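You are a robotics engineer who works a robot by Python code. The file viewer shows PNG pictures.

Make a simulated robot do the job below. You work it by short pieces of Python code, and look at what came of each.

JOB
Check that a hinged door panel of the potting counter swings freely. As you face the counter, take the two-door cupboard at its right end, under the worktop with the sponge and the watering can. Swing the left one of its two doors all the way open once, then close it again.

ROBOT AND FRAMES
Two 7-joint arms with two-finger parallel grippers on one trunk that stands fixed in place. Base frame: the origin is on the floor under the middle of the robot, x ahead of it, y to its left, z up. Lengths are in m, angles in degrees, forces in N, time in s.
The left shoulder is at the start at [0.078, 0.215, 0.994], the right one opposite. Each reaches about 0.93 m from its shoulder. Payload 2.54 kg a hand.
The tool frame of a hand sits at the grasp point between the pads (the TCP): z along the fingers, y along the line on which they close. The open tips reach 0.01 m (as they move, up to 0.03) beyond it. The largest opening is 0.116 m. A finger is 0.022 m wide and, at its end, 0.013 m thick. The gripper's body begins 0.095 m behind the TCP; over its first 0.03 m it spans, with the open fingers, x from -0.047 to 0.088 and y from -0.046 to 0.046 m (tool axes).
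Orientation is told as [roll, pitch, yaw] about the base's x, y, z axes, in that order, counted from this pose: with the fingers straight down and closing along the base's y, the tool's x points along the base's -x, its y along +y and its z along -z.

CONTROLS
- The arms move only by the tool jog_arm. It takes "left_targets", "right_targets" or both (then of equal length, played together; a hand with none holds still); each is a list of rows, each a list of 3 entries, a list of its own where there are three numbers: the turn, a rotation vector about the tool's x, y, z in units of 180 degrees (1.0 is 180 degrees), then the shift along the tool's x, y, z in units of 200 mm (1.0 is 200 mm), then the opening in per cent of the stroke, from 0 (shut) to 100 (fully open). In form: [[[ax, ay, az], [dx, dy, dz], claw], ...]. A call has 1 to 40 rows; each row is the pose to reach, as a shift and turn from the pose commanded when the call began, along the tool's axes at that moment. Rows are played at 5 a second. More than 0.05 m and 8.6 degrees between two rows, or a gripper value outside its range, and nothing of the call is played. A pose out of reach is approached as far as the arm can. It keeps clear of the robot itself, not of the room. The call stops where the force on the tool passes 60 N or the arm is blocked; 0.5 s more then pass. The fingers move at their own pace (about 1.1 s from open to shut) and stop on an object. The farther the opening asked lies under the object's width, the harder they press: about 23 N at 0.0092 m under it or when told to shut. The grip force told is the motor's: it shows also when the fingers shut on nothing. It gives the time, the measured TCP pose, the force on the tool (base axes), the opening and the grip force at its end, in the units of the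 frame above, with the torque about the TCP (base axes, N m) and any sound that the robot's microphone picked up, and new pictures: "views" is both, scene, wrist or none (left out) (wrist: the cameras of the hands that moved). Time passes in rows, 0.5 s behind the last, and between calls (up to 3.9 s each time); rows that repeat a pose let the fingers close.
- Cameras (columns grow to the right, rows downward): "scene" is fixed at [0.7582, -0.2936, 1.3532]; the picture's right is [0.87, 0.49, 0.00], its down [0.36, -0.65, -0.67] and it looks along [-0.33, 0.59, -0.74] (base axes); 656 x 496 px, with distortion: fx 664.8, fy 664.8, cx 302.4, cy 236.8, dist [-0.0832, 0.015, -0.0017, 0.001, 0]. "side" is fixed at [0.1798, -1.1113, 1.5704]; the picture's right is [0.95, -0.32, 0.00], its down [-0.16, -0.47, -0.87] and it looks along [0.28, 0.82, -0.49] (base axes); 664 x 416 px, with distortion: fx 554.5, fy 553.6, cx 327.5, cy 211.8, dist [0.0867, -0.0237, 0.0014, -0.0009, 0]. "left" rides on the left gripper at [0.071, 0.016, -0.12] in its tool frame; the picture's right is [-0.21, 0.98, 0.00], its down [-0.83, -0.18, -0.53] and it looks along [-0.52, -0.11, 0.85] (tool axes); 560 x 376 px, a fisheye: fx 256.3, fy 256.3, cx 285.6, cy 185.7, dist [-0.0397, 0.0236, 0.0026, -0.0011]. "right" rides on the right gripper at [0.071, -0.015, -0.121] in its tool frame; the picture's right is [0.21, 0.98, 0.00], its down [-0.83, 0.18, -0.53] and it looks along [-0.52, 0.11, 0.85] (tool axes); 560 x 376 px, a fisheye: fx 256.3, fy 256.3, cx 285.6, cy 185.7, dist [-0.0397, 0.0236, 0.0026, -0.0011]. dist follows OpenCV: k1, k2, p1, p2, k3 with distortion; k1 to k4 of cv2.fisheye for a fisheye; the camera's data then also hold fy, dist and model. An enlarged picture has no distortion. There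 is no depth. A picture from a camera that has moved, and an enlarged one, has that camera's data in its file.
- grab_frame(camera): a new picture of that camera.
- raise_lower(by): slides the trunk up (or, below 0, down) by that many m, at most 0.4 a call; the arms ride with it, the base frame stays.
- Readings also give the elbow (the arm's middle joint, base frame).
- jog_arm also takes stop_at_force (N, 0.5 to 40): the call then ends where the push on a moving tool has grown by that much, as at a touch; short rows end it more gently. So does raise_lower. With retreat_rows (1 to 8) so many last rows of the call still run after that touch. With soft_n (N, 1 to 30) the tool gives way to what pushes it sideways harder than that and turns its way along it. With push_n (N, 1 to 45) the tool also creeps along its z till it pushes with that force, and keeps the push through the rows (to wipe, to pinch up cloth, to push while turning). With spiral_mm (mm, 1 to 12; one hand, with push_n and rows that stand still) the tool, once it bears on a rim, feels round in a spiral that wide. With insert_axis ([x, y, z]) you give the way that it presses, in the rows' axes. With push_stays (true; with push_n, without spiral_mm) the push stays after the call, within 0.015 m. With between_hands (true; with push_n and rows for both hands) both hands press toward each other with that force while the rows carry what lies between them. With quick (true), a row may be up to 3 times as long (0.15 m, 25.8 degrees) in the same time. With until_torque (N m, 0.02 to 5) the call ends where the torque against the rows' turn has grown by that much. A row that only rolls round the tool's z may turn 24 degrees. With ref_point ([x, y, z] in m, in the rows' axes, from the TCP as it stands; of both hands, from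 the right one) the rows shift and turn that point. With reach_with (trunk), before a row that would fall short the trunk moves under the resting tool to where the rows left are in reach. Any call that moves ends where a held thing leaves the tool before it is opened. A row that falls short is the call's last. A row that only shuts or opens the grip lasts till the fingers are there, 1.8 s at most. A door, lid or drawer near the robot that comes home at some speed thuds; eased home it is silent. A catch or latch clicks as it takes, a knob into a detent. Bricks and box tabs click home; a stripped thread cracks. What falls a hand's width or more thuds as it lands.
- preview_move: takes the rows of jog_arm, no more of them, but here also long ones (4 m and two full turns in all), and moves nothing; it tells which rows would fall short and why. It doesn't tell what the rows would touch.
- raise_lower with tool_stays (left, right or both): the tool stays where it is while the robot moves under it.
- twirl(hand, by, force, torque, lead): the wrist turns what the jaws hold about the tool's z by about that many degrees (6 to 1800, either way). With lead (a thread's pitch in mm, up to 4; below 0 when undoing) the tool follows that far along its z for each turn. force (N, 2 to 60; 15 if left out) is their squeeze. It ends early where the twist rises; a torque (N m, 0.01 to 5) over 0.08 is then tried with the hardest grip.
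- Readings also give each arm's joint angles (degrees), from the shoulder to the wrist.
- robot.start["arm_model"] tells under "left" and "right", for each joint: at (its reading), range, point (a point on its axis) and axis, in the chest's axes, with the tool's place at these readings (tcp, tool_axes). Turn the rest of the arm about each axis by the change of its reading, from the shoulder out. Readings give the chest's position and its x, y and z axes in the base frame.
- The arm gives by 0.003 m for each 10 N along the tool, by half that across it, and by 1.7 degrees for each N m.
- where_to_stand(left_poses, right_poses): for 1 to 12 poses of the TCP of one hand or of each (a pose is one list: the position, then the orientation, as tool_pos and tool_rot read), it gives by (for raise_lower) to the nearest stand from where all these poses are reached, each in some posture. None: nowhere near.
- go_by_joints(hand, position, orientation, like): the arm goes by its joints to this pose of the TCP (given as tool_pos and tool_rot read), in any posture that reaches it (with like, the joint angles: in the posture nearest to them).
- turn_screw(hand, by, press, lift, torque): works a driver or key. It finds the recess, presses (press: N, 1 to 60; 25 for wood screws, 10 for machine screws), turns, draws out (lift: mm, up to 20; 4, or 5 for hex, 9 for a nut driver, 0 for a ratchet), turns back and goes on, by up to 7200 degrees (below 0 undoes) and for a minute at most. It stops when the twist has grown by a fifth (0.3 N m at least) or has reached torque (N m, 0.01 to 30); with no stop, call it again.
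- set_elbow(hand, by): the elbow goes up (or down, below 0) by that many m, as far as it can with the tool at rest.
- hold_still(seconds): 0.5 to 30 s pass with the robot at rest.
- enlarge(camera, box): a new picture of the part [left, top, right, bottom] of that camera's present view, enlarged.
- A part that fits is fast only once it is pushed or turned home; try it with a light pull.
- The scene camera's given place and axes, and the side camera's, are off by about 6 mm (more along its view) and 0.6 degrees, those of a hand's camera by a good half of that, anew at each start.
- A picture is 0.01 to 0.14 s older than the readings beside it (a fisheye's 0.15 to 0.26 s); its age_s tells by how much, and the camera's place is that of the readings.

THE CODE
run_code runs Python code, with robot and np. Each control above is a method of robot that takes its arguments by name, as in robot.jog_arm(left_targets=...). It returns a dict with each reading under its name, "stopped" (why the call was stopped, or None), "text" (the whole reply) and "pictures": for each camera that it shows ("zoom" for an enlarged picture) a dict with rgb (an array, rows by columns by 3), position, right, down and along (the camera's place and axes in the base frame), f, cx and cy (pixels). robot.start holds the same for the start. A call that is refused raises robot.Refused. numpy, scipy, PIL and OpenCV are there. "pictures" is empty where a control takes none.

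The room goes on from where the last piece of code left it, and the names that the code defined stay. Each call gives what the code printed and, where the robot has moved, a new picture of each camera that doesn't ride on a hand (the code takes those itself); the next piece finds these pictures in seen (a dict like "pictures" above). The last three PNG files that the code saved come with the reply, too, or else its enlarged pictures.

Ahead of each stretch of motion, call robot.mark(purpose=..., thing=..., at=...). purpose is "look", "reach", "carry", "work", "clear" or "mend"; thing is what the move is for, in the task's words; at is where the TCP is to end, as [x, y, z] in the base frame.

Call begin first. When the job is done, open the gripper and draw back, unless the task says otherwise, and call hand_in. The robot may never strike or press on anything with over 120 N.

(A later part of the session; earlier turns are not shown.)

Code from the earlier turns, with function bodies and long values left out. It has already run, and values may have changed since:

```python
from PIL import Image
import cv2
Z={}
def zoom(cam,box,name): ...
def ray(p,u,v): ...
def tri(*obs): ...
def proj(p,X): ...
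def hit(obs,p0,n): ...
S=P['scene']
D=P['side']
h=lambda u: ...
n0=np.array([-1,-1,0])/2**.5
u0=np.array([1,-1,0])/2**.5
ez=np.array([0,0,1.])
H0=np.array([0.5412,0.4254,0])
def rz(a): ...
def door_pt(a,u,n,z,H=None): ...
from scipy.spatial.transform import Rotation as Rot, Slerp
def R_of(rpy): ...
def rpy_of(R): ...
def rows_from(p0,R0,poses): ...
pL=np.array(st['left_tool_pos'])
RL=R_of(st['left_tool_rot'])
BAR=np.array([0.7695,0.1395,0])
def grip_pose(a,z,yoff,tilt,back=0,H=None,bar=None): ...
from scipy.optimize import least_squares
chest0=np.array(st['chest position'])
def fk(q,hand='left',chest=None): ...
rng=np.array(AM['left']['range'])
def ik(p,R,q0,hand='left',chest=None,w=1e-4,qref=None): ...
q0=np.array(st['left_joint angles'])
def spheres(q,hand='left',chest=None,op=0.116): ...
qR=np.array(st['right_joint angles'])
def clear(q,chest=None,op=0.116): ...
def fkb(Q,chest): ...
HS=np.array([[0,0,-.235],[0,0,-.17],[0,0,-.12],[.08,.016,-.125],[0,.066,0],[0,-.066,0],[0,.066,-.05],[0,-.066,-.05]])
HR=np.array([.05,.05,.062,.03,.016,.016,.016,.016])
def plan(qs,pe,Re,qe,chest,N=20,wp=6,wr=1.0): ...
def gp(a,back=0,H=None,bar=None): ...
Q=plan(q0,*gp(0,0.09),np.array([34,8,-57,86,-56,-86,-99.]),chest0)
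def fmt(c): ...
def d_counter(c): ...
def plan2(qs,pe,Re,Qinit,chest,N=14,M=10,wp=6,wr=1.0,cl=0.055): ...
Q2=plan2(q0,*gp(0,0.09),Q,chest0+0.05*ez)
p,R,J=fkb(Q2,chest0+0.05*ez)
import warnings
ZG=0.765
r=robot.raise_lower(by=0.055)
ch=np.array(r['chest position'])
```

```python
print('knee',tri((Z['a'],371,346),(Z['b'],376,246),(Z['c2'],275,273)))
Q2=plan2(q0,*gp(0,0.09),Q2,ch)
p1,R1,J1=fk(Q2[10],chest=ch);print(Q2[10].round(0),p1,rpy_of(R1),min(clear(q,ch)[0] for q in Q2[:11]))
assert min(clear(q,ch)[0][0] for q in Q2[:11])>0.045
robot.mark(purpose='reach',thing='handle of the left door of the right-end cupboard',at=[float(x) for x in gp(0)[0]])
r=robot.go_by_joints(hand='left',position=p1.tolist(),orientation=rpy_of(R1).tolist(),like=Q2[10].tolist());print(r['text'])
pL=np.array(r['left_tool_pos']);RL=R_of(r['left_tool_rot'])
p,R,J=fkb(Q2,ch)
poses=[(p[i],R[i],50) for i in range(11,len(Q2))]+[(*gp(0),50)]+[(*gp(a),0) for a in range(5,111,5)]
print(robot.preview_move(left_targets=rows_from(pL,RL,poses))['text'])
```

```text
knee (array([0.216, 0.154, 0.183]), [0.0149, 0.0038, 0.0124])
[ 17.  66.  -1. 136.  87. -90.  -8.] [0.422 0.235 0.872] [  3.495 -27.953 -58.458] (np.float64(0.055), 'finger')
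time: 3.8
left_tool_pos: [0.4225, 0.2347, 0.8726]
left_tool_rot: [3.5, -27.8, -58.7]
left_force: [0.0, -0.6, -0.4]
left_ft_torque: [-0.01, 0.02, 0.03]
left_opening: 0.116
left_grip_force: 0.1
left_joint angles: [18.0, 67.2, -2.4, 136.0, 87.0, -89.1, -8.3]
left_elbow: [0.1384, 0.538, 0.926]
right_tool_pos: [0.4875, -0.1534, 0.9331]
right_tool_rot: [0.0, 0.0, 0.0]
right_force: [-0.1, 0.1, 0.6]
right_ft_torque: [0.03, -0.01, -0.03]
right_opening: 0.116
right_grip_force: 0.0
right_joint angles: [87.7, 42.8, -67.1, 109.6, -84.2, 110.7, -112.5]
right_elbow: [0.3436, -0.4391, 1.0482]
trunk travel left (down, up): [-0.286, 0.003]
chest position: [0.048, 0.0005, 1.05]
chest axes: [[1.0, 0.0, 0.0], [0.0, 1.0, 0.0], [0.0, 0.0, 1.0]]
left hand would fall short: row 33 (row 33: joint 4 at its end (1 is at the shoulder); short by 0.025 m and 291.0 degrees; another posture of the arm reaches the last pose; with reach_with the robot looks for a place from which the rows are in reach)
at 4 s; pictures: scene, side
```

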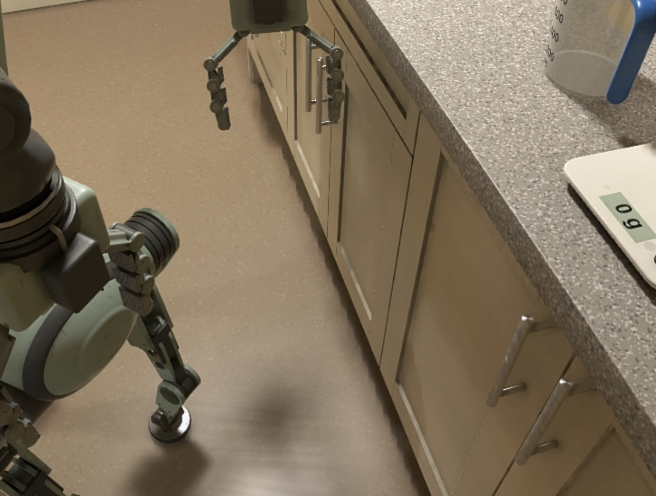

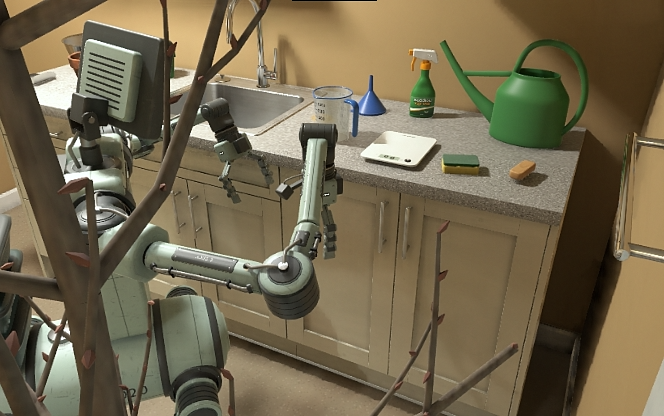

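```python
from scipy.interpolate import CubicSpline
cs=CubicSpline(np.arange(10,len(Q2)),Q2[10:]);tt=np.linspace(10,len(Q2)-1,400)
p,R,J=fkb(cs(tt),ch)
ds=np.maximum(np.linalg.norm(np.diff(p,axis=0),axis=1)/0.03,np.degrees(Rot.from_matrix(np.einsum('nji,njk->nik',R[:-1],R[1:])).magnitude())/7.8)
s=np.r_[0,np.cumsum(ds)];n=int(np.ceil(s[-1]))+1
w=np.ones(n);w[0]=w[-1]=.5;idx=np.minimum(np.searchsorted(s,np.cumsum(w)/w.sum()*s[-1]),399)
poses=[(p[i],R[i],100-58*min(1,(k+1)/(n-6))) for k,i in enumerate(idx)];poses[-1]=(*gp(0,0.09),42)
rows=rows_from(pL,RL,poses);print(n,[round(np.linalg.norm(x[0])*180) for x in rows])
pv=robot.preview_move(left_targets=rows)['text'];print(pv)
if 'every row' in pv:
    r=robot.jog_arm(left_targets=rows,views='wrist');print(r['text'])
    cmd=gp(0,0.09)
    L1=robot.grab_frame(camera='left')['pictures']['left']
    im=cv2.resize(L1['rgb'],None,fx=2,fy=2,interpolation=cv2.INTER_CUBIC)
    for q in proj(L1,np.array([BAR+z*ez for z in(0.65,ZG,0.821)]))*2+.5: cv2.circle(im,tuple(int(x) for x in q),3,(255,0,0),-1)
    Image.fromarray(im).save('l1.png')
```

```text
19 [4, 12, 19, 27, 35, 42, 50, 58, 65, 73, 80, 88, 95, 103, 110, 118, 125, 133, 136]
every row is in reach
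time: 7.9
left_tool_pos: [0.6922, 0.0939, 0.7667]
left_tool_rot: [104.7, 89.7, -45.3]
left_force: [-0.2, -0.9, 0.1]
left_ft_torque: [0.02, 0.02, -0.03]
left_opening: 0.0494
left_grip_force: 0.0
left_joint angles: [62.2, 13.5, -99.9, 80.4, -20.8, -103.1, -69.9]
left_elbow: [0.3835, 0.2757, 0.8847]
right_tool_pos: [0.4875, -0.1534, 0.9329]
right_tool_rot: [-0.1, 0.0, 0.0]
right_force: [0.6, 0.0, 0.3]
right_ft_torque: [-0.01, -0.01, -0.02]
right_opening: 0.116
right_grip_force: 0.2
right_joint angles: [87.7, 42.8, -67.1, 109.7, -84.2, 110.7, -112.5]
right_elbow: [0.3436, -0.4391, 1.0482]
left joints allow a turn about the tool's z of: [130.0, -270.0]
trunk travel left (down, up): [-0.286, 0.003]
chest position: [0.048, 0.0006, 1.05]
chest axes: [[1.0, 0.0, 0.0], [0.0, 1.0, -0.0001], [0.0, 0.0001, 1.0]]
at 8 s; pictures: scene, side, l1.png
```

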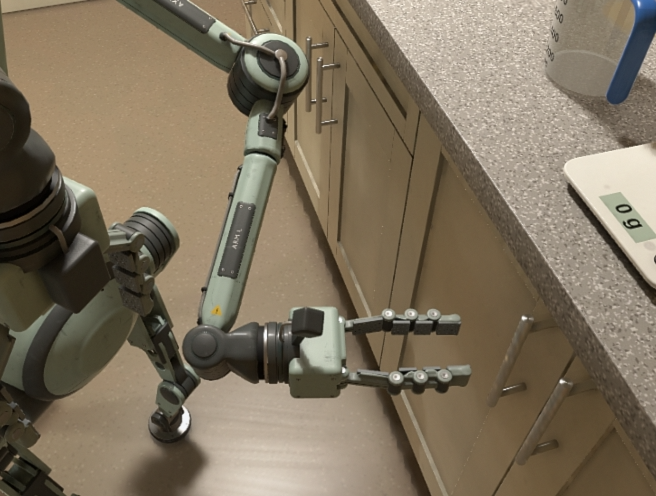

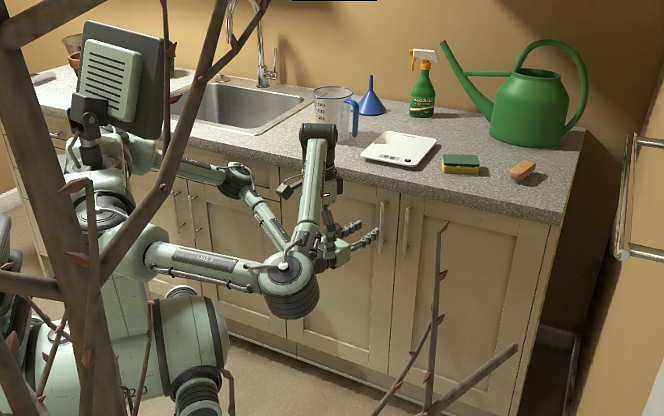

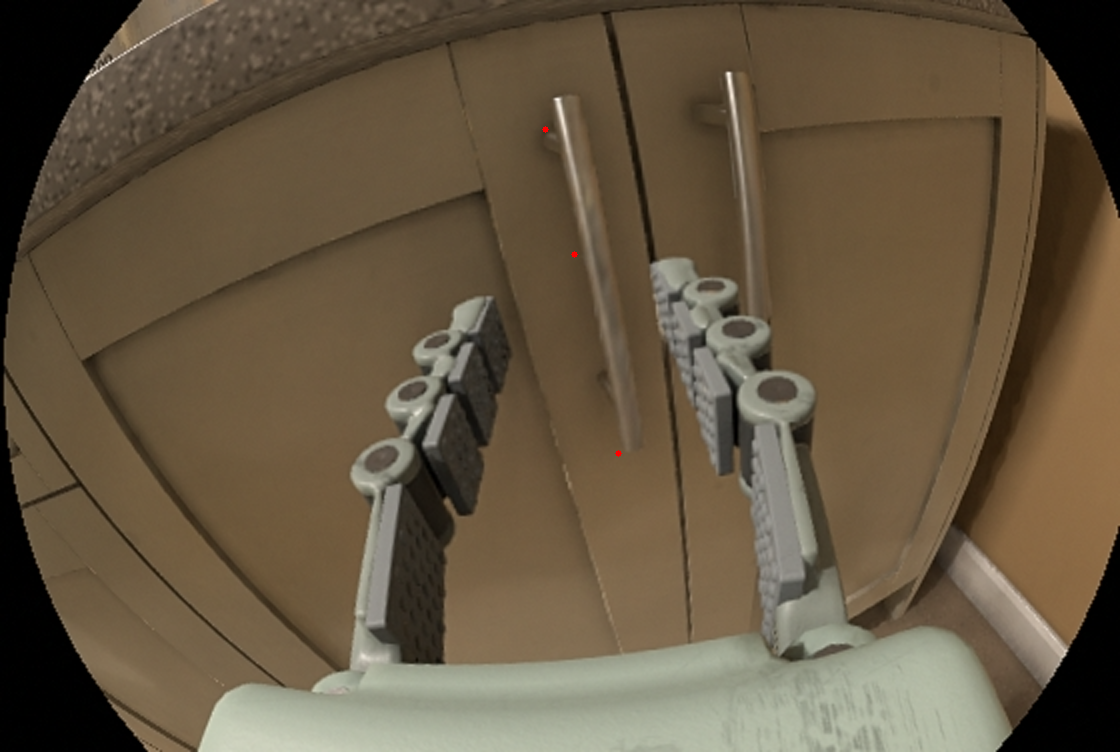

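```python
zoom('scene',[370,280,590,440],'f1')
zoom('left',[180,20,420,260],'f2')
zoom('side',[320,185,420,265],'f3')
```

```text
f1 (502, 656, 3) {'position': array([ 0.758, -0.294,  1.353]), 'right': array([0.873, 0.488, 0.   ]), 'down': array([ 0.361, -0.645, -0.673]), 'along': array([-0.329,  0.588, -0.739]), 'f': 1924.8, 'cx': -196.1, 'cy': -113.7, 'age_s': 0.094}
f2 (560, 560, 3) {'position': array([0.595, 0.022, 0.836]), 'right': array([ 0.492, -0.845, -0.209]), 'down': array([-0.55 , -0.115, -0.827]), 'along': array([ 0.675,  0.522, -0.522]), 'f': 451.5, 'cx': 238.9, 'cy': 401.9, 'age_s': 0.208}
f3 (415, 664, 3) {'position': array([ 0.18 , -1.111,  1.57 ]), 'right': array([ 0.947, -0.323,  0.   ]), 'down': array([-0.16 , -0.468, -0.869]), 'along': array([ 0.28 ,  0.823, -0.495]), 'f': 2873.5, 'cx': 112.0, 'cy': 139.2, 'age_s': 0.081}
at 8 s; pictures: f1.png, f2.png, f3.png
```

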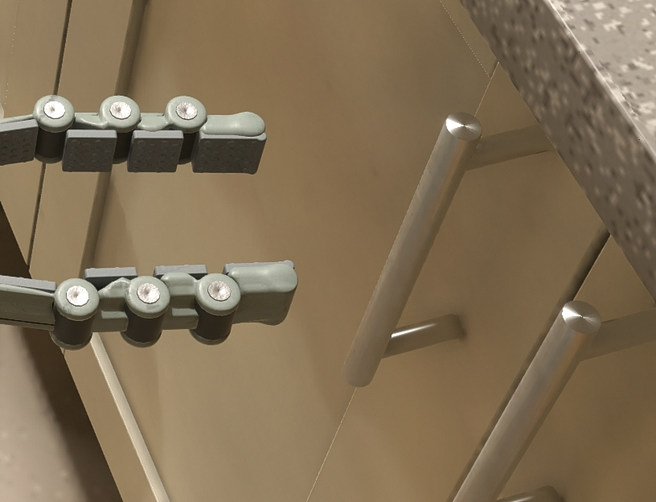

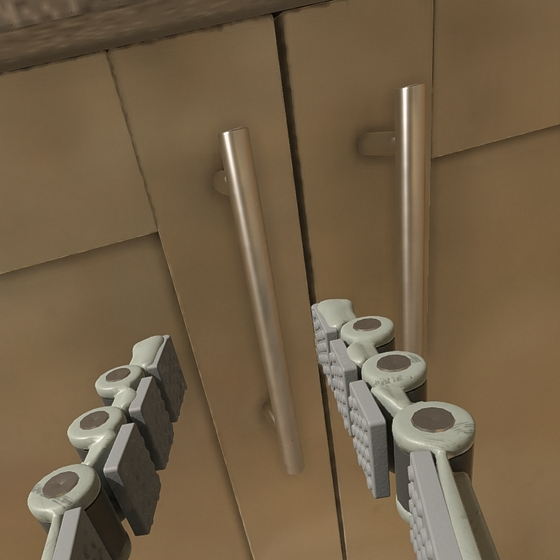

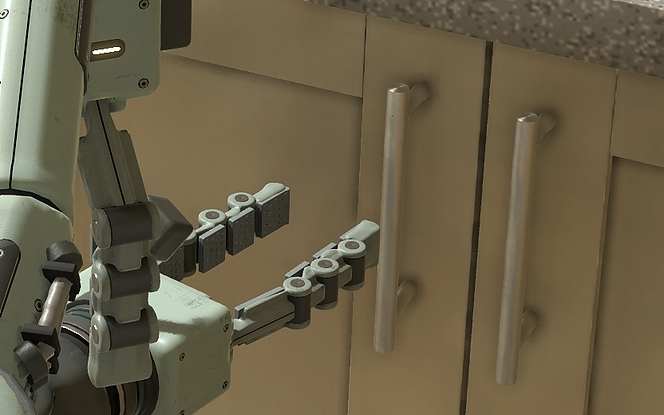

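```python
pT=np.array(r['left_tool_pos']);RT=R_of(r['left_tool_rot'])
f1,f2,f3=Z['f1'],Z['f2'],Z['f3']
obs={
'pl1':[('S',f1,186,107.5),('L',f2,118,375),('D',f3,240.5,198.5)],
'pr1':[('S',f1,218,290),('L',f2,367,324.5),('D',f3,352,245)],
'pl2':[('S',f1,120,109),('L',f2,93.5,421),('D',f3,212,215)],
'pr2':[('S',f1,148,292.5),('L',f2,393.5,362.5),('D',f3,324.5,264)],
'pl3':[('S',f1,54,110),('L',f2,60,484)],
'pr3':[('S',f1,78,295),('L',f2,434,419),('D',f3,297,283)],
'Lt':[('S',f1,463,126),('L',f2,233.5,130),('D',f3,398.5,88)],
'Lb':[('S',f1,359,374),('L',f2,294.5,470),('D',f3,383,348),('L',Z['zl2'],138.5,366)],
'Rt':[('S',f1,581,317),('L',f2,412.5,86),('D',f3,527,117)],
'Lp':[('S',f1,455,326),('D',f3,408,289),('L',f2,270,410),('L',Z['zl2'],159,385)],
'Rp':[('S',Z['zs'],387,379),('D',Z['zd'],385.5,277),('L',Z['zl2'],130,408)],
'T':[('S',Z['zs2'],315.5,122),('D',Z['zd2'],252,99),('L',L1,h(78),h(484))],
'B':[('S',Z['zs2'],264,447),('L',Z['zl2'],249,103)],
}
names=list(obs);ci={'S':0,'D':1,'L':2}
def corr(p,e):
    A=np.stack([p['right'],p['down'],p['along']],1);A2=A@Rot.from_rotvec(e[3:]).as_matrix()
    q=dict(p);q['position']=p['position']+A@e[:3];q['right'],q['down'],q['along']=A2.T;return q
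sig=np.array([[.004,.004,.007,.007,.007,.007]]*2+[[.0025,.0025,.004,.004,.004,.004]])
def fba(x):
    E=x[:18].reshape(3,6);X=dict(zip(names,x[18:].reshape(-1,3)));o=[(E/sig).ravel()]
    for n in names:
        for c,p,u,v in obs[n]: o.append((proj(corr(p,E[ci[c]]),X[n])[0]-[u,v])/1.5)
    for k in '123':
        a=RT.T@(X['pl'+k]-pT);b=RT.T@(X['pr'+k]-pT);o.append(np.array([a[0]-b[0],a[1]+b[1],a[2]-b[2],(a[0]-0.012)/3])/0.0007)
    o.append((X['Lt']-X['Lb'])[:2]/.001);o.append((X['T']-X['B'])[:2]/.001);o.append([(X['Lt'][2]-X['Rt'][2])/.001])
    return np.concatenate(o)
x0=np.r_[np.zeros(18),np.concatenate([tri(*[o[1:] for o in obs[n]])[0] for n in names])]
s=least_squares(fba,x0,x_scale=.005,loss='soft_l1');E=s.x[:18].reshape(3,6);X=dict(zip(names,s.x[18:].reshape(-1,3)))
np.set_printoptions(precision=4)
print(E,np.abs(s.fun).max())
for n in names:print(n,X[n],RT.T@(X[n]-pT),'u,n',round((X[n]-H0)@u0,4),round((X[n]-H0)@n0,4))
print('tip',RT.T@(hit((corr(f1,E[0]),266,137),pT+.011*ez,ez)-pT),'pad back',RT.T@(hit((corr(f1,E[0]),199,137),pT+.011*ez,ez)-pT))
print('bar dia',35/1924.8*((X['Lt']-f1['position'])@f1['along']))
```

```text
[[-0.0017  0.0035 -0.0019  0.0002 -0.0046  0.0046]
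 [-0.0006 -0.0002 -0.002   0.002   0.0006  0.0005]
 [-0.0007 -0.0006  0.0036 -0.001  -0.0027 -0.0017]] 2.0669759671047814
pl1 [0.6757 0.1278 0.7784] [ 0.0118 -0.0375  0.0027] u,n 0.3056 0.1154
pr1 [0.7131 0.063  0.7789] [0.012  0.0373 0.0027] u,n 0.3779 0.1347
pl2 [0.6546 0.1163 0.7783] [ 0.0118 -0.0381 -0.0213] u,n 0.2988 0.1384
pr2 [0.6927 0.0505 0.779 ] [ 0.0121  0.0379 -0.0212] u,n 0.3723 0.1579
pl3 [0.6337 0.1047 0.7784] [ 0.012  -0.0385 -0.0453] u,n 0.2922 0.1614
pr3 [0.6724 0.0378 0.7791] [ 0.0123  0.0388 -0.0452] u,n 0.3669 0.1813
Lt [0.7653 0.1263 0.8313] [0.0644 0.0088 0.0796] u,n 0.37 0.053
Lb [0.7655 0.1277 0.6619] [-0.105   0.0068  0.0802] u,n 0.3691 0.0519
Rt [0.8166 0.0742 0.8311] [0.0639 0.0796 0.098 ] u,n 0.4431 0.0536
Lp [0.7916 0.1539 0.6809] [-0.0859 -0.0027  0.116 ] u,n 0.369 0.0149
Rp [0.8424 0.1016 0.6809] [-0.0864  0.068   0.1338] u,n 0.442 0.016
T [0.5394 0.4078 0.7274] [-0.0376 -0.3484  0.0246] u,n 0.0112 0.0137
B [0.5391 0.4078 0.1589] [-0.6061 -0.3515  0.0236] u,n 0.011 0.0139
tip [ 0.0111 -0.0254  0.0299] pad back [ 0.0111 -0.0258  0.0058]
bar dia 0.011460507920256092
at 8 s; pictures: none, as the robot has not moved
```

```python
BAR=np.array([0.7654,0.1269,0]);T0=np.array([0.5393,0.4078,0])
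HG=T0+0.003*u0-0.005*n0
BK=0.016
pg,Rg=gp(0,BK,HG)
robot.mark(purpose='reach',thing='handle of the left door of the right-end cupboard',at=pg.tolist())
d=Rg.T@(pg-cmd[0]);print(d)
poses=[(cmd[0]+Rg@(d*[min(1,t*1.6),min(1,t*1.6),t]),Rg,g) for t,g in [(.15,42),(.4,42),(.65,40),(.85,37),(.96,34),(1,32)]]+[(pg,Rg,0)]
r=robot.jog_arm(left_targets=rows_from(*cmd,poses));print(r['text']);cmd=(pg,Rg)
zoom('scene',[400,280,620,440],'g1');zoom('left',[180,60,420,300],'g2')
```

```text
[0.     0.0089 0.0641]
time: 10.2
left_tool_pos: [0.7513, 0.1209, 0.7628]
left_tool_rot: [137.8, 89.6, -11.6]
left_force: [-2.3, 1.9, -0.8]
left_ft_torque: [0.01, 0.02, 0.17]
left_opening: 0.0113
left_grip_force: 22.9
left_joint angles: [64.2, 12.3, -99.4, 69.0, -18.6, -93.1, -67.8]
left_elbow: [0.3871, 0.268, 0.8978]
right_tool_pos: [0.4873, -0.1532, 0.933]
right_tool_rot: [-0.1, 0.0, 0.0]
right_force: [-0.2, -0.3, 0.5]
right_ft_torque: [0.0, 0.05, 0.03]
right_opening: 0.116
right_grip_force: 0.2
right_joint angles: [87.7, 42.8, -67.1, 109.6, -84.2, 110.7, -112.5]
right_elbow: [0.3436, -0.4391, 1.0482]
left joints allow a turn about the tool's z of: [130.0, -260.0]
trunk travel left (down, up): [-0.286, 0.003]
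chest position: [0.0478, 0.0007, 1.0498]
chest axes: [[1.0, 0.0, 0.0003], [0.0, 1.0, -0.0002], [-0.0003, 0.0002, 1.0]]
g1 (502, 656, 3) {'position': array([ 0.7582, -0.2936,  1.3532]), 'right': array([0.8727, 0.4883, 0.    ]), 'down': array([ 0.3611, -0.6453, -0.6732]), 'along': array([-0.3287,  0.5875, -0.7394]), 'f': 1910.3, 'cx': -281.1, 'cy': -111.9, 'age_s': 0.063}
g2 (560, 560, 3) {'position': array([0.6531, 0.0467, 0.8324]), 'right': array([ 0.4985, -0.8409, -0.211 ]), 'down': array([-0.5481, -0.1169, -0.8282]), 'along': array([ 0.6717,  0.5285, -0.5191]), 'f': 485.9, 'cx': 240.2, 'cy': 295.8, 'age_s': 0.21}
at 10 s; pictures: scene, side, g1.png, g2.png
```

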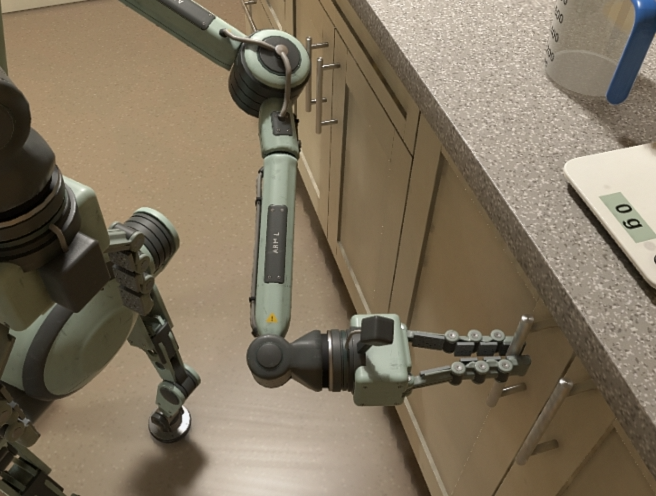

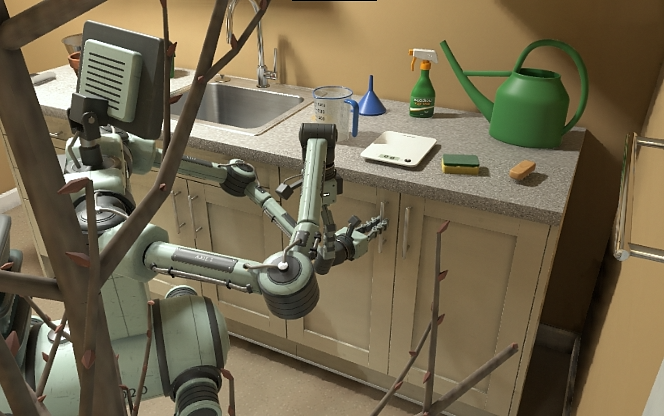

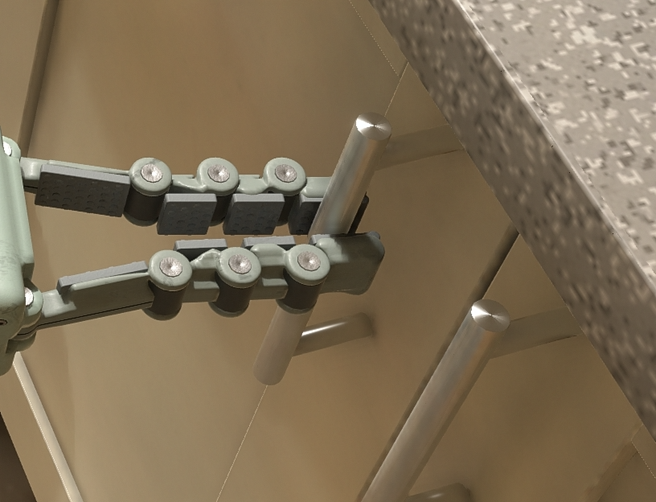

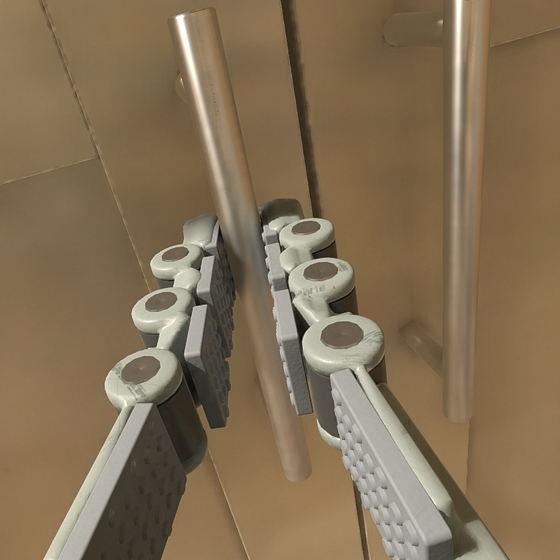

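```python
CLOSED={'g1':Z['g1'],'g2':Z['g2'],'r':r}
def state(r):
    p=np.array(r['left_tool_pos']);R=R_of(r['left_tool_rot']);b=p+BK*R[:,2];v=(b-HG)*[1,1,0];v0=BAR-HG
    a=(np.degrees(np.arctan2(v0[1],v0[0])-np.arctan2(v[1],v[0]))+180)%360-180
    er=v/np.linalg.norm(v);et=np.cross(er,ez);F=np.array(r['left_force'])
    print('door %.1f dr %.4f z %.4f heading off %.1f  Frad %.1f Ftan(open+) %.1f Fz %.1f'%(a,np.linalg.norm(v)-np.linalg.norm(v0),b[2],np.degrees(np.arctan2(R[1,2],R[0,2]))-(45-a),F@er,F@et,F[2]))
    return p,R,a
state(r)
print(robot.preview_move(left_targets=rows_from(*cmd,[(*gp(a,BK,HG),0) for a in range(3,112,3)]))['text'])
angs=[0.5,1.5,3,5,7.5,10,13,16,19,22,25,28,31,34,36.5,38.5,40]
poses=[(*gp(a,BK,HG),0) for a in angs]
robot.mark(purpose='work',thing='left door of the right-end cupboard (swing open)',at=gp(90,BK,HG)[0].tolist())
r=robot.jog_arm(left_targets=rows_from(*cmd,poses),soft_n=10);print(r['text']);state(r);print(poses[-1][0])
zoom('left',[180,60,420,300],'g2')
```

```text
door -0.2 dr -0.0019 z 0.7629 heading off -14.6  Frad -2.9 Ftan(open+) 0.6 Fz -0.8
every row is in reach
time: 14.0
left_tool_pos: [0.5164, 0.0507, 0.7633]
left_tool_rot: [-174.0, 90.0, -3.9]
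left_force: [-0.4, -4.9, -0.6]
left_ft_torque: [0.03, -0.05, 0.03]
left_opening: 0.0113
left_grip_force: 22.9
left_joint angles: [62.0, 34.6, -119.0, 121.1, -45.7, -92.0, -68.5]
left_elbow: [0.3362, 0.399, 0.8993]
right_tool_pos: [0.4875, -0.1536, 0.9328]
right_tool_rot: [0.0, 0.0, 0.0]
right_force: [-0.1, 0.2, -0.2]
right_ft_torque: [0.01, -0.02, 0.05]
right_opening: 0.116
right_grip_force: 0.0
right_joint angles: [87.7, 42.8, -67.1, 109.6, -84.2, 110.7, -112.5]
right_elbow: [0.3436, -0.4391, 1.0482]
left joints allow a turn about the tool's z of: [120.0, -320.0]
trunk travel left (down, up): [-0.286, 0.003]
chest position: [0.048, 0.0003, 1.0498]
chest axes: [[1.0, 0.0, 0.0], [0.0, 1.0, 0.0003], [0.0, -0.0003, 1.0]]
door 40.0 dr 0.0033 z 0.7633 heading off -14.9  Frad 4.9 Ftan(open+) 0.2 Fz -0.6
[0.5166 0.054  0.765 ]
g2 (560, 560, 3) {'position': array([0.3954, 0.0563, 0.8338]), 'right': array([-0.1694, -0.9616, -0.216 ]), 'down': array([-0.4927,  0.2724, -0.8264]), 'along': array([ 0.8536, -0.0336, -0.52  ]), 'f': 485.9, 'cx': 240.2, 'cy': 295.8, 'age_s': 0.213}
at 14 s; pictures: scene, side, g2.png
```

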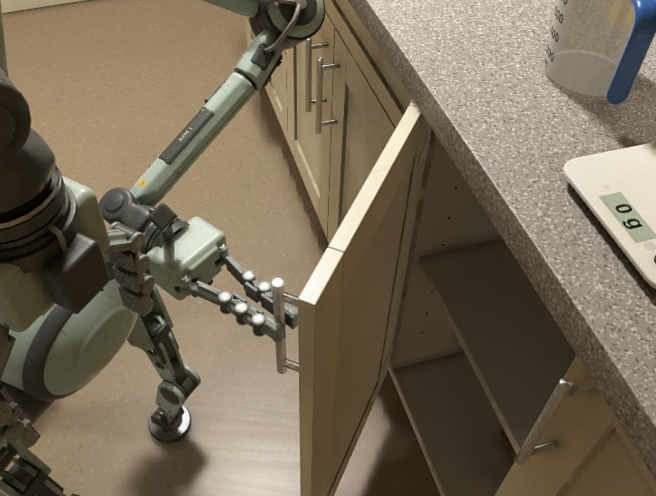

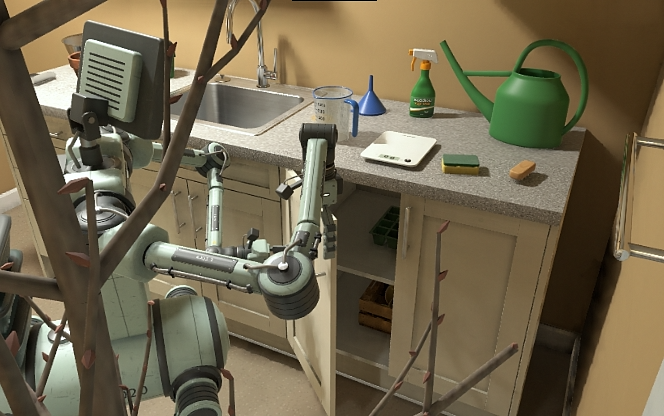

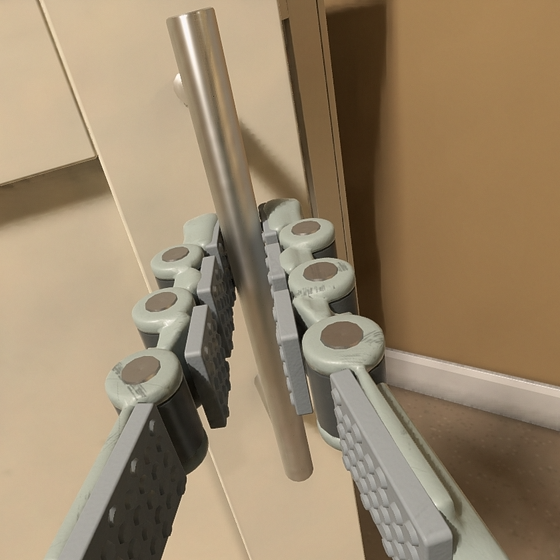

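```python
cmd=poses[-1][:2]
rc=CLOSED['r'];BAR=(np.array(rc['left_tool_pos'])+BK*R_of(rc['left_tool_rot'])[:,2])*[1,1,0]
HG=T0-0.001*u0+0.0015*n0
state(rc);state(r)
angs=[41.5,44,47,50,53,56,59,62,65,68,71,74,76.5,78.5,80]
poses=[(*gp(a,BK,HG),0) for a in angs]
r=robot.jog_arm(left_targets=rows_from(*cmd,poses),soft_n=10);print(r['text']);state(r);print(poses[-1][0])
zoom('right',[300,0,540,160],'h1');zoom('left',[180,60,420,300],'g2')
L2=robot.grab_frame(camera='left')['pictures']['left'];Image.fromarray(cv2.resize(L2['rgb'],None,fx=2,fy=2,interpolation=cv2.INTER_CUBIC)).save('l2.png')
```

```text
door 0.0 dr 0.0000 z 0.7629 heading off -14.4  Frad -2.9 Ftan(open+) 0.6 Fz -0.8
door 40.1 dr -0.0000 z 0.7633 heading off -14.8  Frad 4.9 Ftan(open+) 0.3 Fz -0.6
time: 17.5
left_tool_pos: [0.2957, 0.1456, 0.7631]
left_tool_rot: [176.2, 89.5, -53.2]
left_force: [8.8, 0.9, 0.8]
left_ft_torque: [0.04, 0.05, 0.17]
left_opening: 0.0113
left_grip_force: 23.2
left_joint angles: [67.0, 80.9, -147.6, 132.6, -116.9, -55.9, -34.0]
left_elbow: [0.1311, 0.5583, 1.0117]
right_tool_pos: [0.4866, -0.1535, 0.9334]
right_tool_rot: [0.0, 0.1, 0.0]
right_force: [-0.7, 0.0, 0.2]
right_ft_torque: [0.04, -0.01, -0.02]
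right_opening: 0.116
right_grip_force: 0.0
right_joint angles: [87.7, 42.8, -67.1, 109.6, -84.2, 110.7, -112.5]
right_elbow: [0.3477, -0.4405, 1.0451]
left joints allow a turn about the tool's z of: [140.0, -200.0]
trunk travel left (down, up): [-0.286, 0.003]
chest position: [0.0486, 0.0007, 1.0497]
chest axes: [[1.0, 0.0, -0.0009], [0.0, 1.0, -0.0002], [0.0009, 0.0002, 1.0]]
door 79.4 dr -0.0009 z 0.7632 heading off -15.0  Frad -6.4 Ftan(open+) -6.1 Fz 0.8
[0.2926 0.1473 0.765 ]
h1 (560, 560, 3) {'position': array([ 0.4171, -0.1695,  1.0535]), 'right': array([-0.2164,  0.9763, -0.0012]), 'down': array([0.8256, 0.1836, 0.5336]), 'along': array([ 0.5212,  0.1145, -0.8458]), 'f': 268.2, 'cx': -15.4, 'cy': 575.0, 'age_s': 0.223}
g2 (560, 560, 3) {'position': array([0.2046, 0.2278, 0.8326]), 'right': array([-0.7407, -0.6372, -0.2132]), 'down': array([-0.2065,  0.5179, -0.8302]), 'along': array([ 0.6393, -0.5709, -0.5151]), 'f': 485.9, 'cx': 240.2, 'cy': 295.8, 'age_s': 0.215}
at 18 s; pictures: scene, side, h1.png, g2.png, l2.png
```

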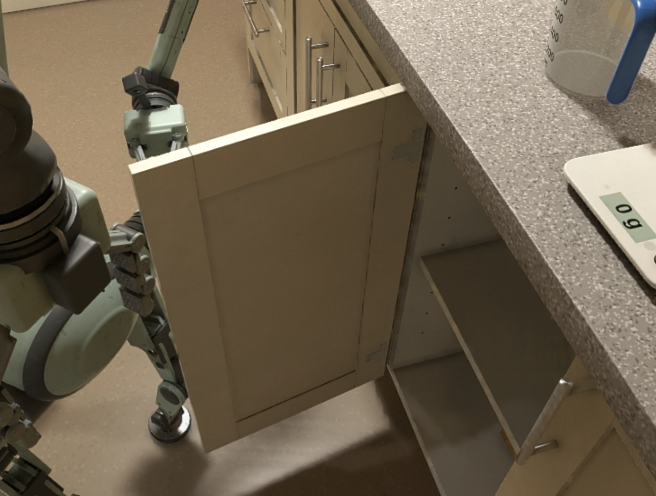

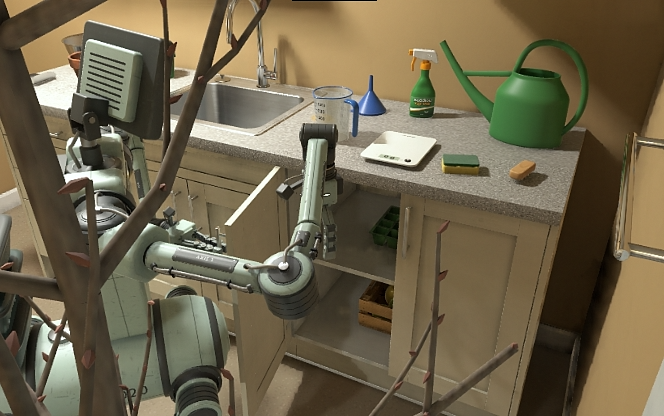

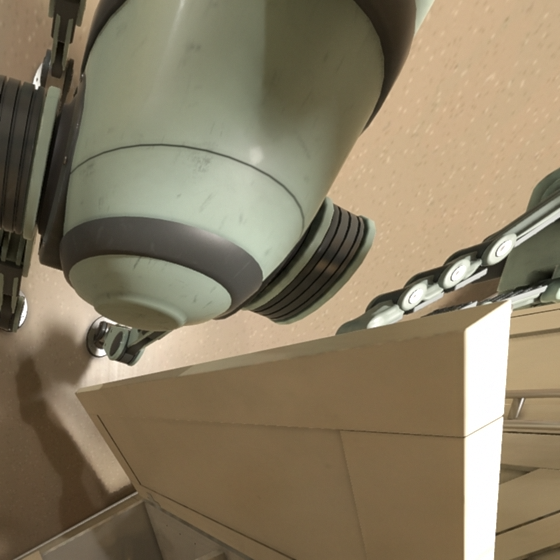

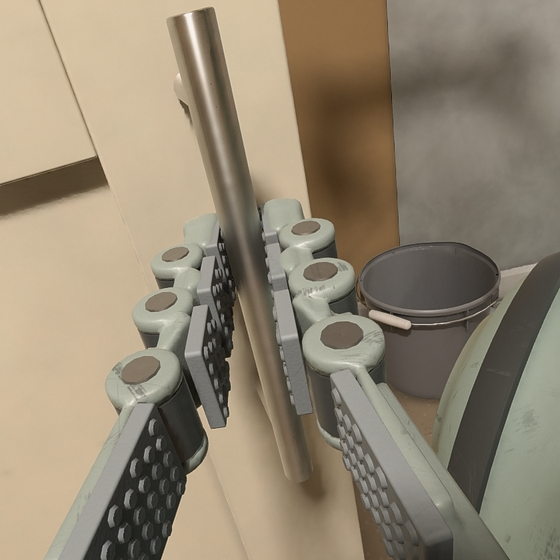

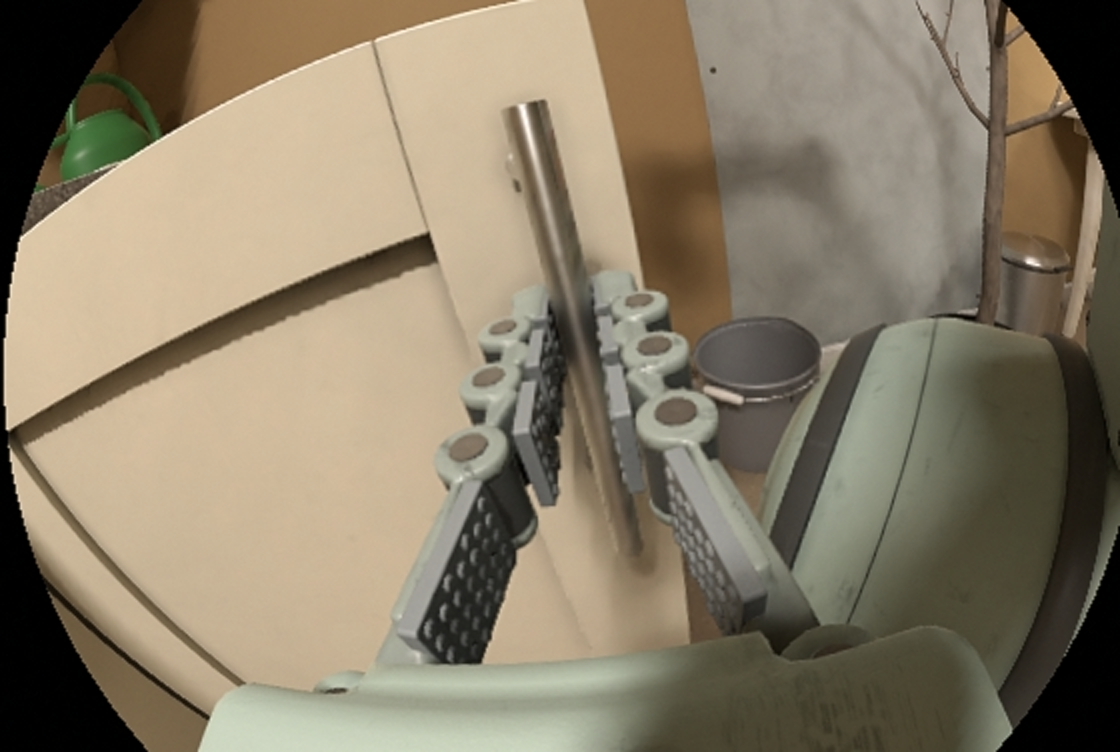

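```python
cmd=poses[-1][:2]
r=robot.hold_still(seconds=0.5);print(r['text']);state(r)
print(robot.preview_move(left_targets=rows_from(*cmd,[(*gp(a,BK,HG),0) for a in range(81,112,1)]))['text'])
zoom('right',[360,0,480,60],'h1');zoom('left',[310,200,440,330],'g3');zoom('side',[150,270,310,416],'d3')
```

```text
time: 18.0
left_tool_pos: [0.2957, 0.1455, 0.7631]
left_tool_rot: [176.5, 89.6, -53.0]
left_force: [8.2, 0.8, 0.4]
left_mean force: [9.66, 1.12, 0.33]
left_ft_torque: [0.02, 0.02, 0.13]
left_opening: 0.0113
left_grip_force: 23.0
left_joint angles: [67.0, 80.9, -147.6, 132.5, -116.9, -55.9, -34.0]
left_elbow: [0.1311, 0.5583, 1.0117]
right_tool_pos: [0.4866, -0.1534, 0.9335]
right_tool_rot: [-0.1, 0.0, 0.0]
right_force: [0.2, -0.2, -0.1]
right_mean force: [0.08, -0.06, -0.1]
right_ft_torque: [-0.02, 0.06, -0.01]
right_opening: 0.116
right_grip_force: 0.0
right_joint angles: [87.7, 42.8, -67.1, 109.6, -84.2, 110.7, -112.5]
right_elbow: [0.3482, -0.4394, 1.0474]
trunk travel left (down, up): [-0.286, 0.003]
chest position: [0.0486, 0.0006, 1.0497]
chest axes: [[1.0, 0.0, -0.0008], [0.0, 1.0, -0.0001], [0.0008, 0.0001, 1.0]]
door 79.4 dr -0.0008 z 0.7632 heading off -15.1  Frad -5.9 Ftan(open+) -5.7 Fz 0.4
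every row is in reach
h1 (560, 560, 3) {'position': array([ 0.4171, -0.1695,  1.0536]), 'right': array([-0.2165,  0.9763, -0.0014]), 'down': array([0.8254, 0.1838, 0.5339]), 'along': array([ 0.5215,  0.1145, -0.8456]), 'f': 579.4, 'cx': -191.8, 'cy': 800.8, 'age_s': 0.233}
g3 (560, 560, 3) {'position': array([0.2046, 0.2278, 0.8326]), 'right': array([-0.7407, -0.6372, -0.2133]), 'down': array([-0.2065,  0.5179, -0.8302]), 'along': array([ 0.6393, -0.5709, -0.5151]), 'f': 782.9, 'cx': -74.9, 'cy': -38.8, 'age_s': 0.192}
d3 (415, 664, 3) {'position': array([ 0.1798, -1.1113,  1.5704]), 'right': array([ 0.9465, -0.3227,  0.    ]), 'down': array([-0.1597, -0.4684, -0.869 ]), 'along': array([ 0.2804,  0.8225, -0.4948]), 'f': 1594.2, 'cx': 609.2, 'cy': -165.9, 'age_s': 0.064}
at 18 s; pictures: scene, side, h1.png, g3.png, d3.png
```

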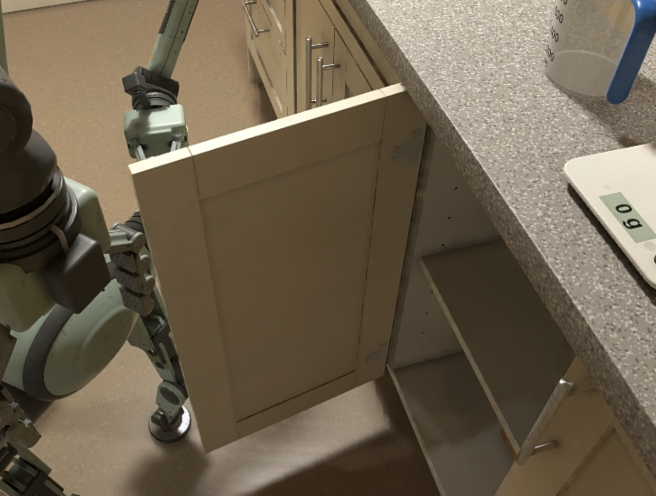

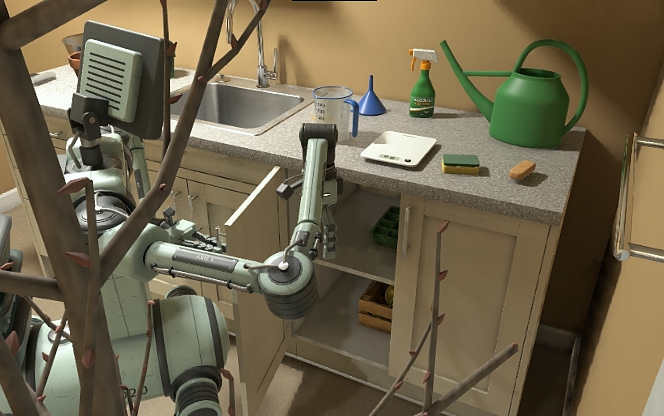

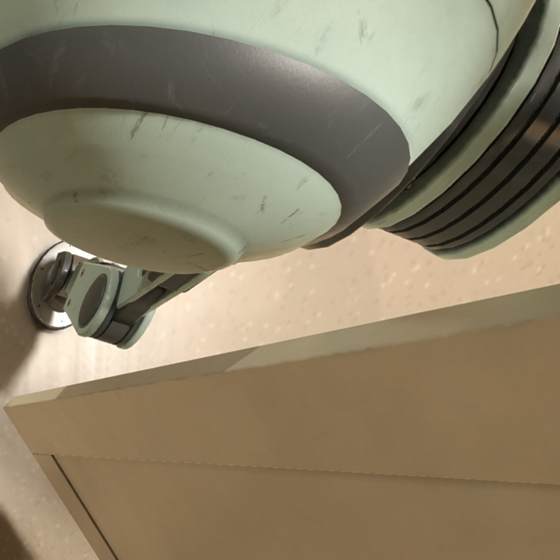

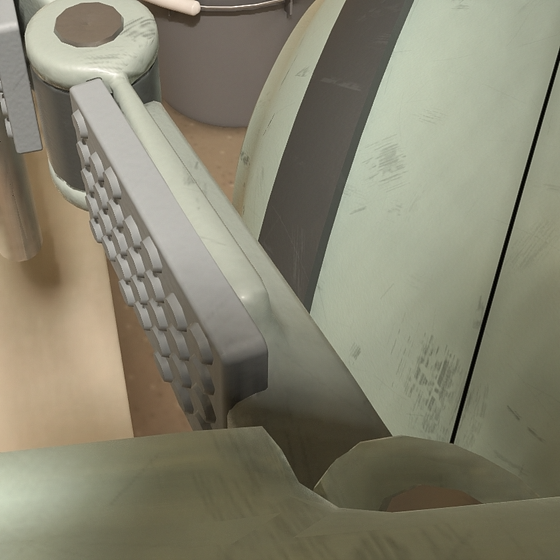

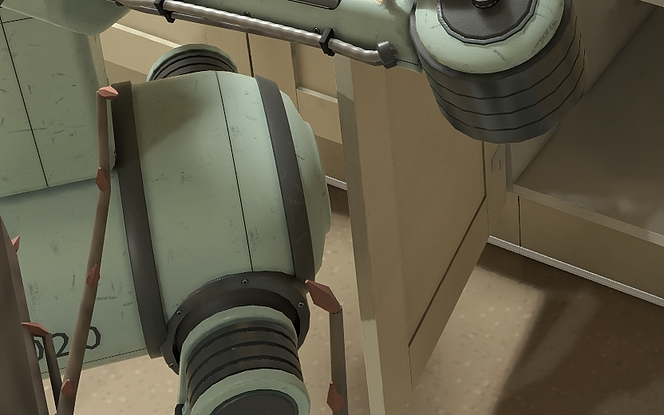

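```python
angs=[81,82,83,84,85,86,87,88,89,90]
poses=[(*gp(a,BK,HG),0) for a in angs]
r=robot.jog_arm(left_targets=rows_from(*cmd,poses),stop_at_force=7);print(r['text']);state(r)
zoom('right',[360,0,480,60],'h1');zoom('left',[180,60,420,300],'g2');zoom('side',[150,270,310,416],'d3')
```

```text
time: 18.9
left_tool_pos: [0.2957, 0.1457, 0.7631]
left_tool_rot: [170.7, 89.6, -59.0]
left_force: [3.8, 3.4, -0.6]
left_ft_torque: [0.07, 0.09, 0.19]
left_opening: 0.0113
left_grip_force: 22.9
left_joint angles: [66.7, 81.3, -146.9, 132.5, -117.4, -55.3, -33.3]
left_elbow: [0.13, 0.5574, 1.0107]
right_tool_pos: [0.4864, -0.1536, 0.9336]
right_tool_rot: [-0.1, 0.0, 0.0]
right_force: [0.4, 0.5, 0.4]
right_ft_torque: [-0.02, 0.01, -0.01]
right_opening: 0.116
right_grip_force: 0.1
right_joint angles: [87.7, 42.8, -67.1, 109.6, -84.2, 110.7, -112.5]
right_elbow: [0.3482, -0.4394, 1.0474]
left joints allow a turn about the tool's z of: [140.0, -200.0]
trunk travel left (down, up): [-0.286, 0.003]
chest position: [0.0484, 0.0006, 1.0498]
chest axes: [[1.0, 0.0, -0.0005], [0.0, 1.0, -0.0002], [0.0005, 0.0002, 1.0]]
stopped in row 2 (left hand): the force on the tool changed by as much as was asked; the commanded pose now lies on the row's line, as far along as the tool got
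door 79.5 dr -0.0009 z 0.7632 heading off -15.2  Frad -5.0 Ftan(open+) -0.7 Fz -0.6
h1 (560, 560, 3) {'position': array([ 0.4168, -0.1696,  1.0537]), 'right': array([-0.2163,  0.9763, -0.0015]), 'down': array([0.8252, 0.1836, 0.5342]), 'along': array([ 0.5218,  0.1144, -0.8454]), 'f': 579.4, 'cx': -191.8, 'cy': 800.8, 'age_s': 0.211}
g2 (560, 560, 3) {'position': array([0.2059, 0.2277, 0.8335]), 'right': array([-0.7438, -0.6332, -0.214 ]), 'down': array([-0.205 ,  0.5208, -0.8287]), 'along': array([ 0.6362, -0.5726, -0.5172]), 'f': 485.9, 'cx': 240.2, 'cy': 295.8, 'age_s': 0.203}
d3 (415, 664, 3) {'position': array([ 0.1798, -1.1113,  1.5704]), 'right': array([ 0.9465, -0.3227,  0.    ]), 'down': array([-0.1597, -0.4684, -0.869 ]), 'along': array([ 0.2804,  0.8225, -0.4948]), 'f': 1594.2, 'cx': 609.2, 'cy': -165.9, 'age_s': 0.108}
at 19 s; pictures: scene, side, h1.png, g2.png, d3.png
```

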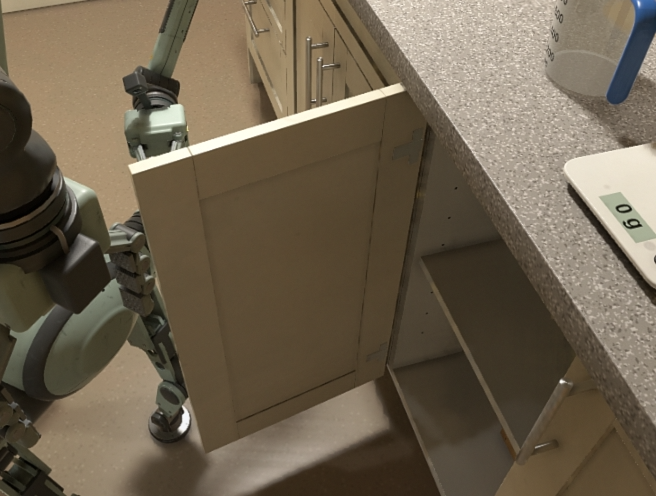

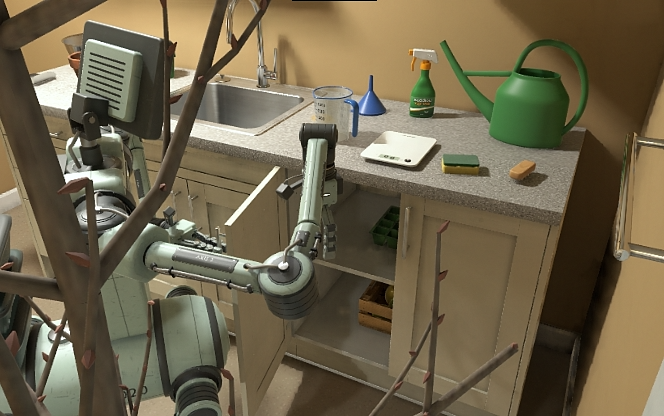

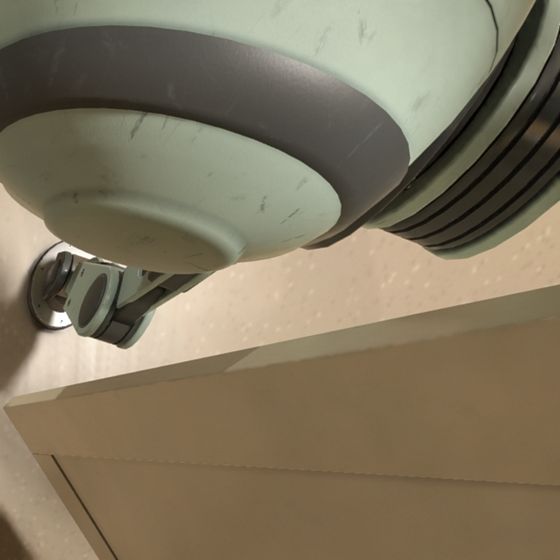

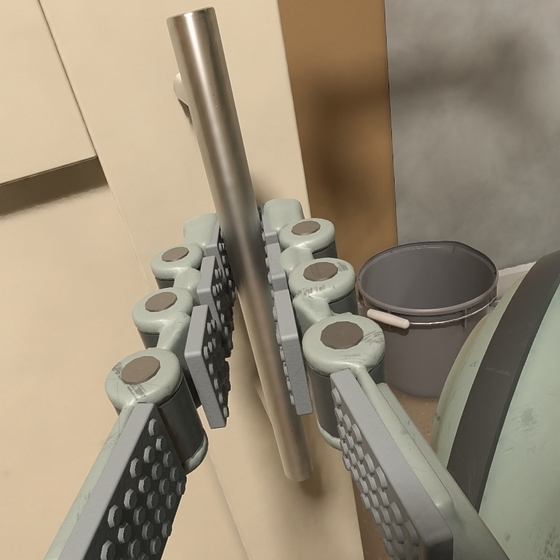

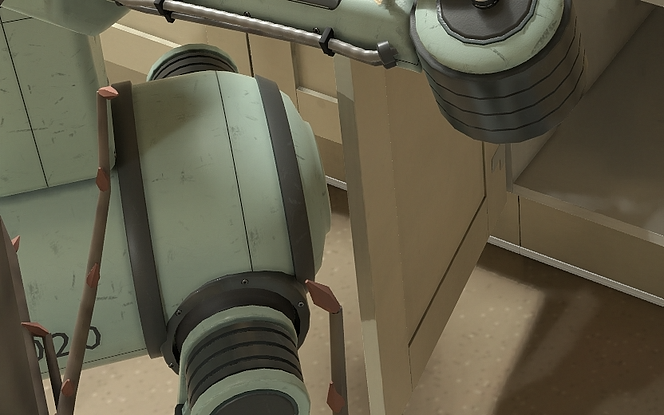

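```python
rs_=r
pc,Rc,ac=state(r)
edge=HG+rz(-ac)@(T0+0.398*rz(-0.3)@u0-HG);print('door edge',edge,'bar',pc+BK*Rc[:,2])
d3=corr(Z['d3'],E[1])
print('nose',hit((d3,330,215),[0,0,0],np.array([0,1.,0])),'top',hit((d3,200,71),[0,0.06,0],np.array([0,1.,0])),'door edge',hit((d3,350,215),edge,np.array([0,1.,0])))
print('door top corner',tri((corr(seen['scene'],E[0]),129,165),(corr(seen['side'],E[1]),225,224)))
zoom('scene',[360,70,470,180],'k1');zoom('scene',[350,300,440,400],'k2');zoom('right',[440,120,560,300],'k3')
```

```text
door 79.5 dr -0.0009 z 0.7632 heading off -15.2  Frad -5.0 Ftan(open+) -0.7 Fz -0.6
door edge [0.3113 0.0788 0.    ] bar [0.306  0.1335 0.7632]
nose [0.2907 0.     0.5566] top [0.1992 0.06   0.6996] door edge [0.3178 0.0788 0.479 ]
door top corner (array([0.3208, 0.0865, 0.8679]), [0.0001, 0.0001])
k1 (502, 656, 3) {'position': array([ 0.7582, -0.2936,  1.3532]), 'right': array([0.8727, 0.4883, 0.    ]), 'down': array([ 0.3611, -0.6453, -0.6732]), 'along': array([-0.3287,  0.5875, -0.7394]), 'f': 2993.0, 'cx': -182.3, 'cy': 757.3, 'age_s': 0.055}
k2 (502, 656, 3) {'position': array([ 0.7582, -0.2936,  1.3532]), 'right': array([0.8727, 0.4883, 0.    ]), 'down': array([ 0.3611, -0.6453, -0.6732]), 'along': array([-0.3287,  0.5875, -0.7394]), 'f': 3287.5, 'cx': -133.1, 'cy': -313.3, 'age_s': 0.055}
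k3 (560, 560, 3) {'position': array([ 0.4168, -0.1696,  1.0537]), 'right': array([-0.2163,  0.9763, -0.0015]), 'down': array([0.8252, 0.1836, 0.5342]), 'along': array([ 0.5218,  0.1144, -0.8454]), 'f': 214.0, 'cx': 100.9, 'cy': 100.9, 'age_s': 0.211}
at 19 s; pictures: k1.png, k2.png, k3.png
```

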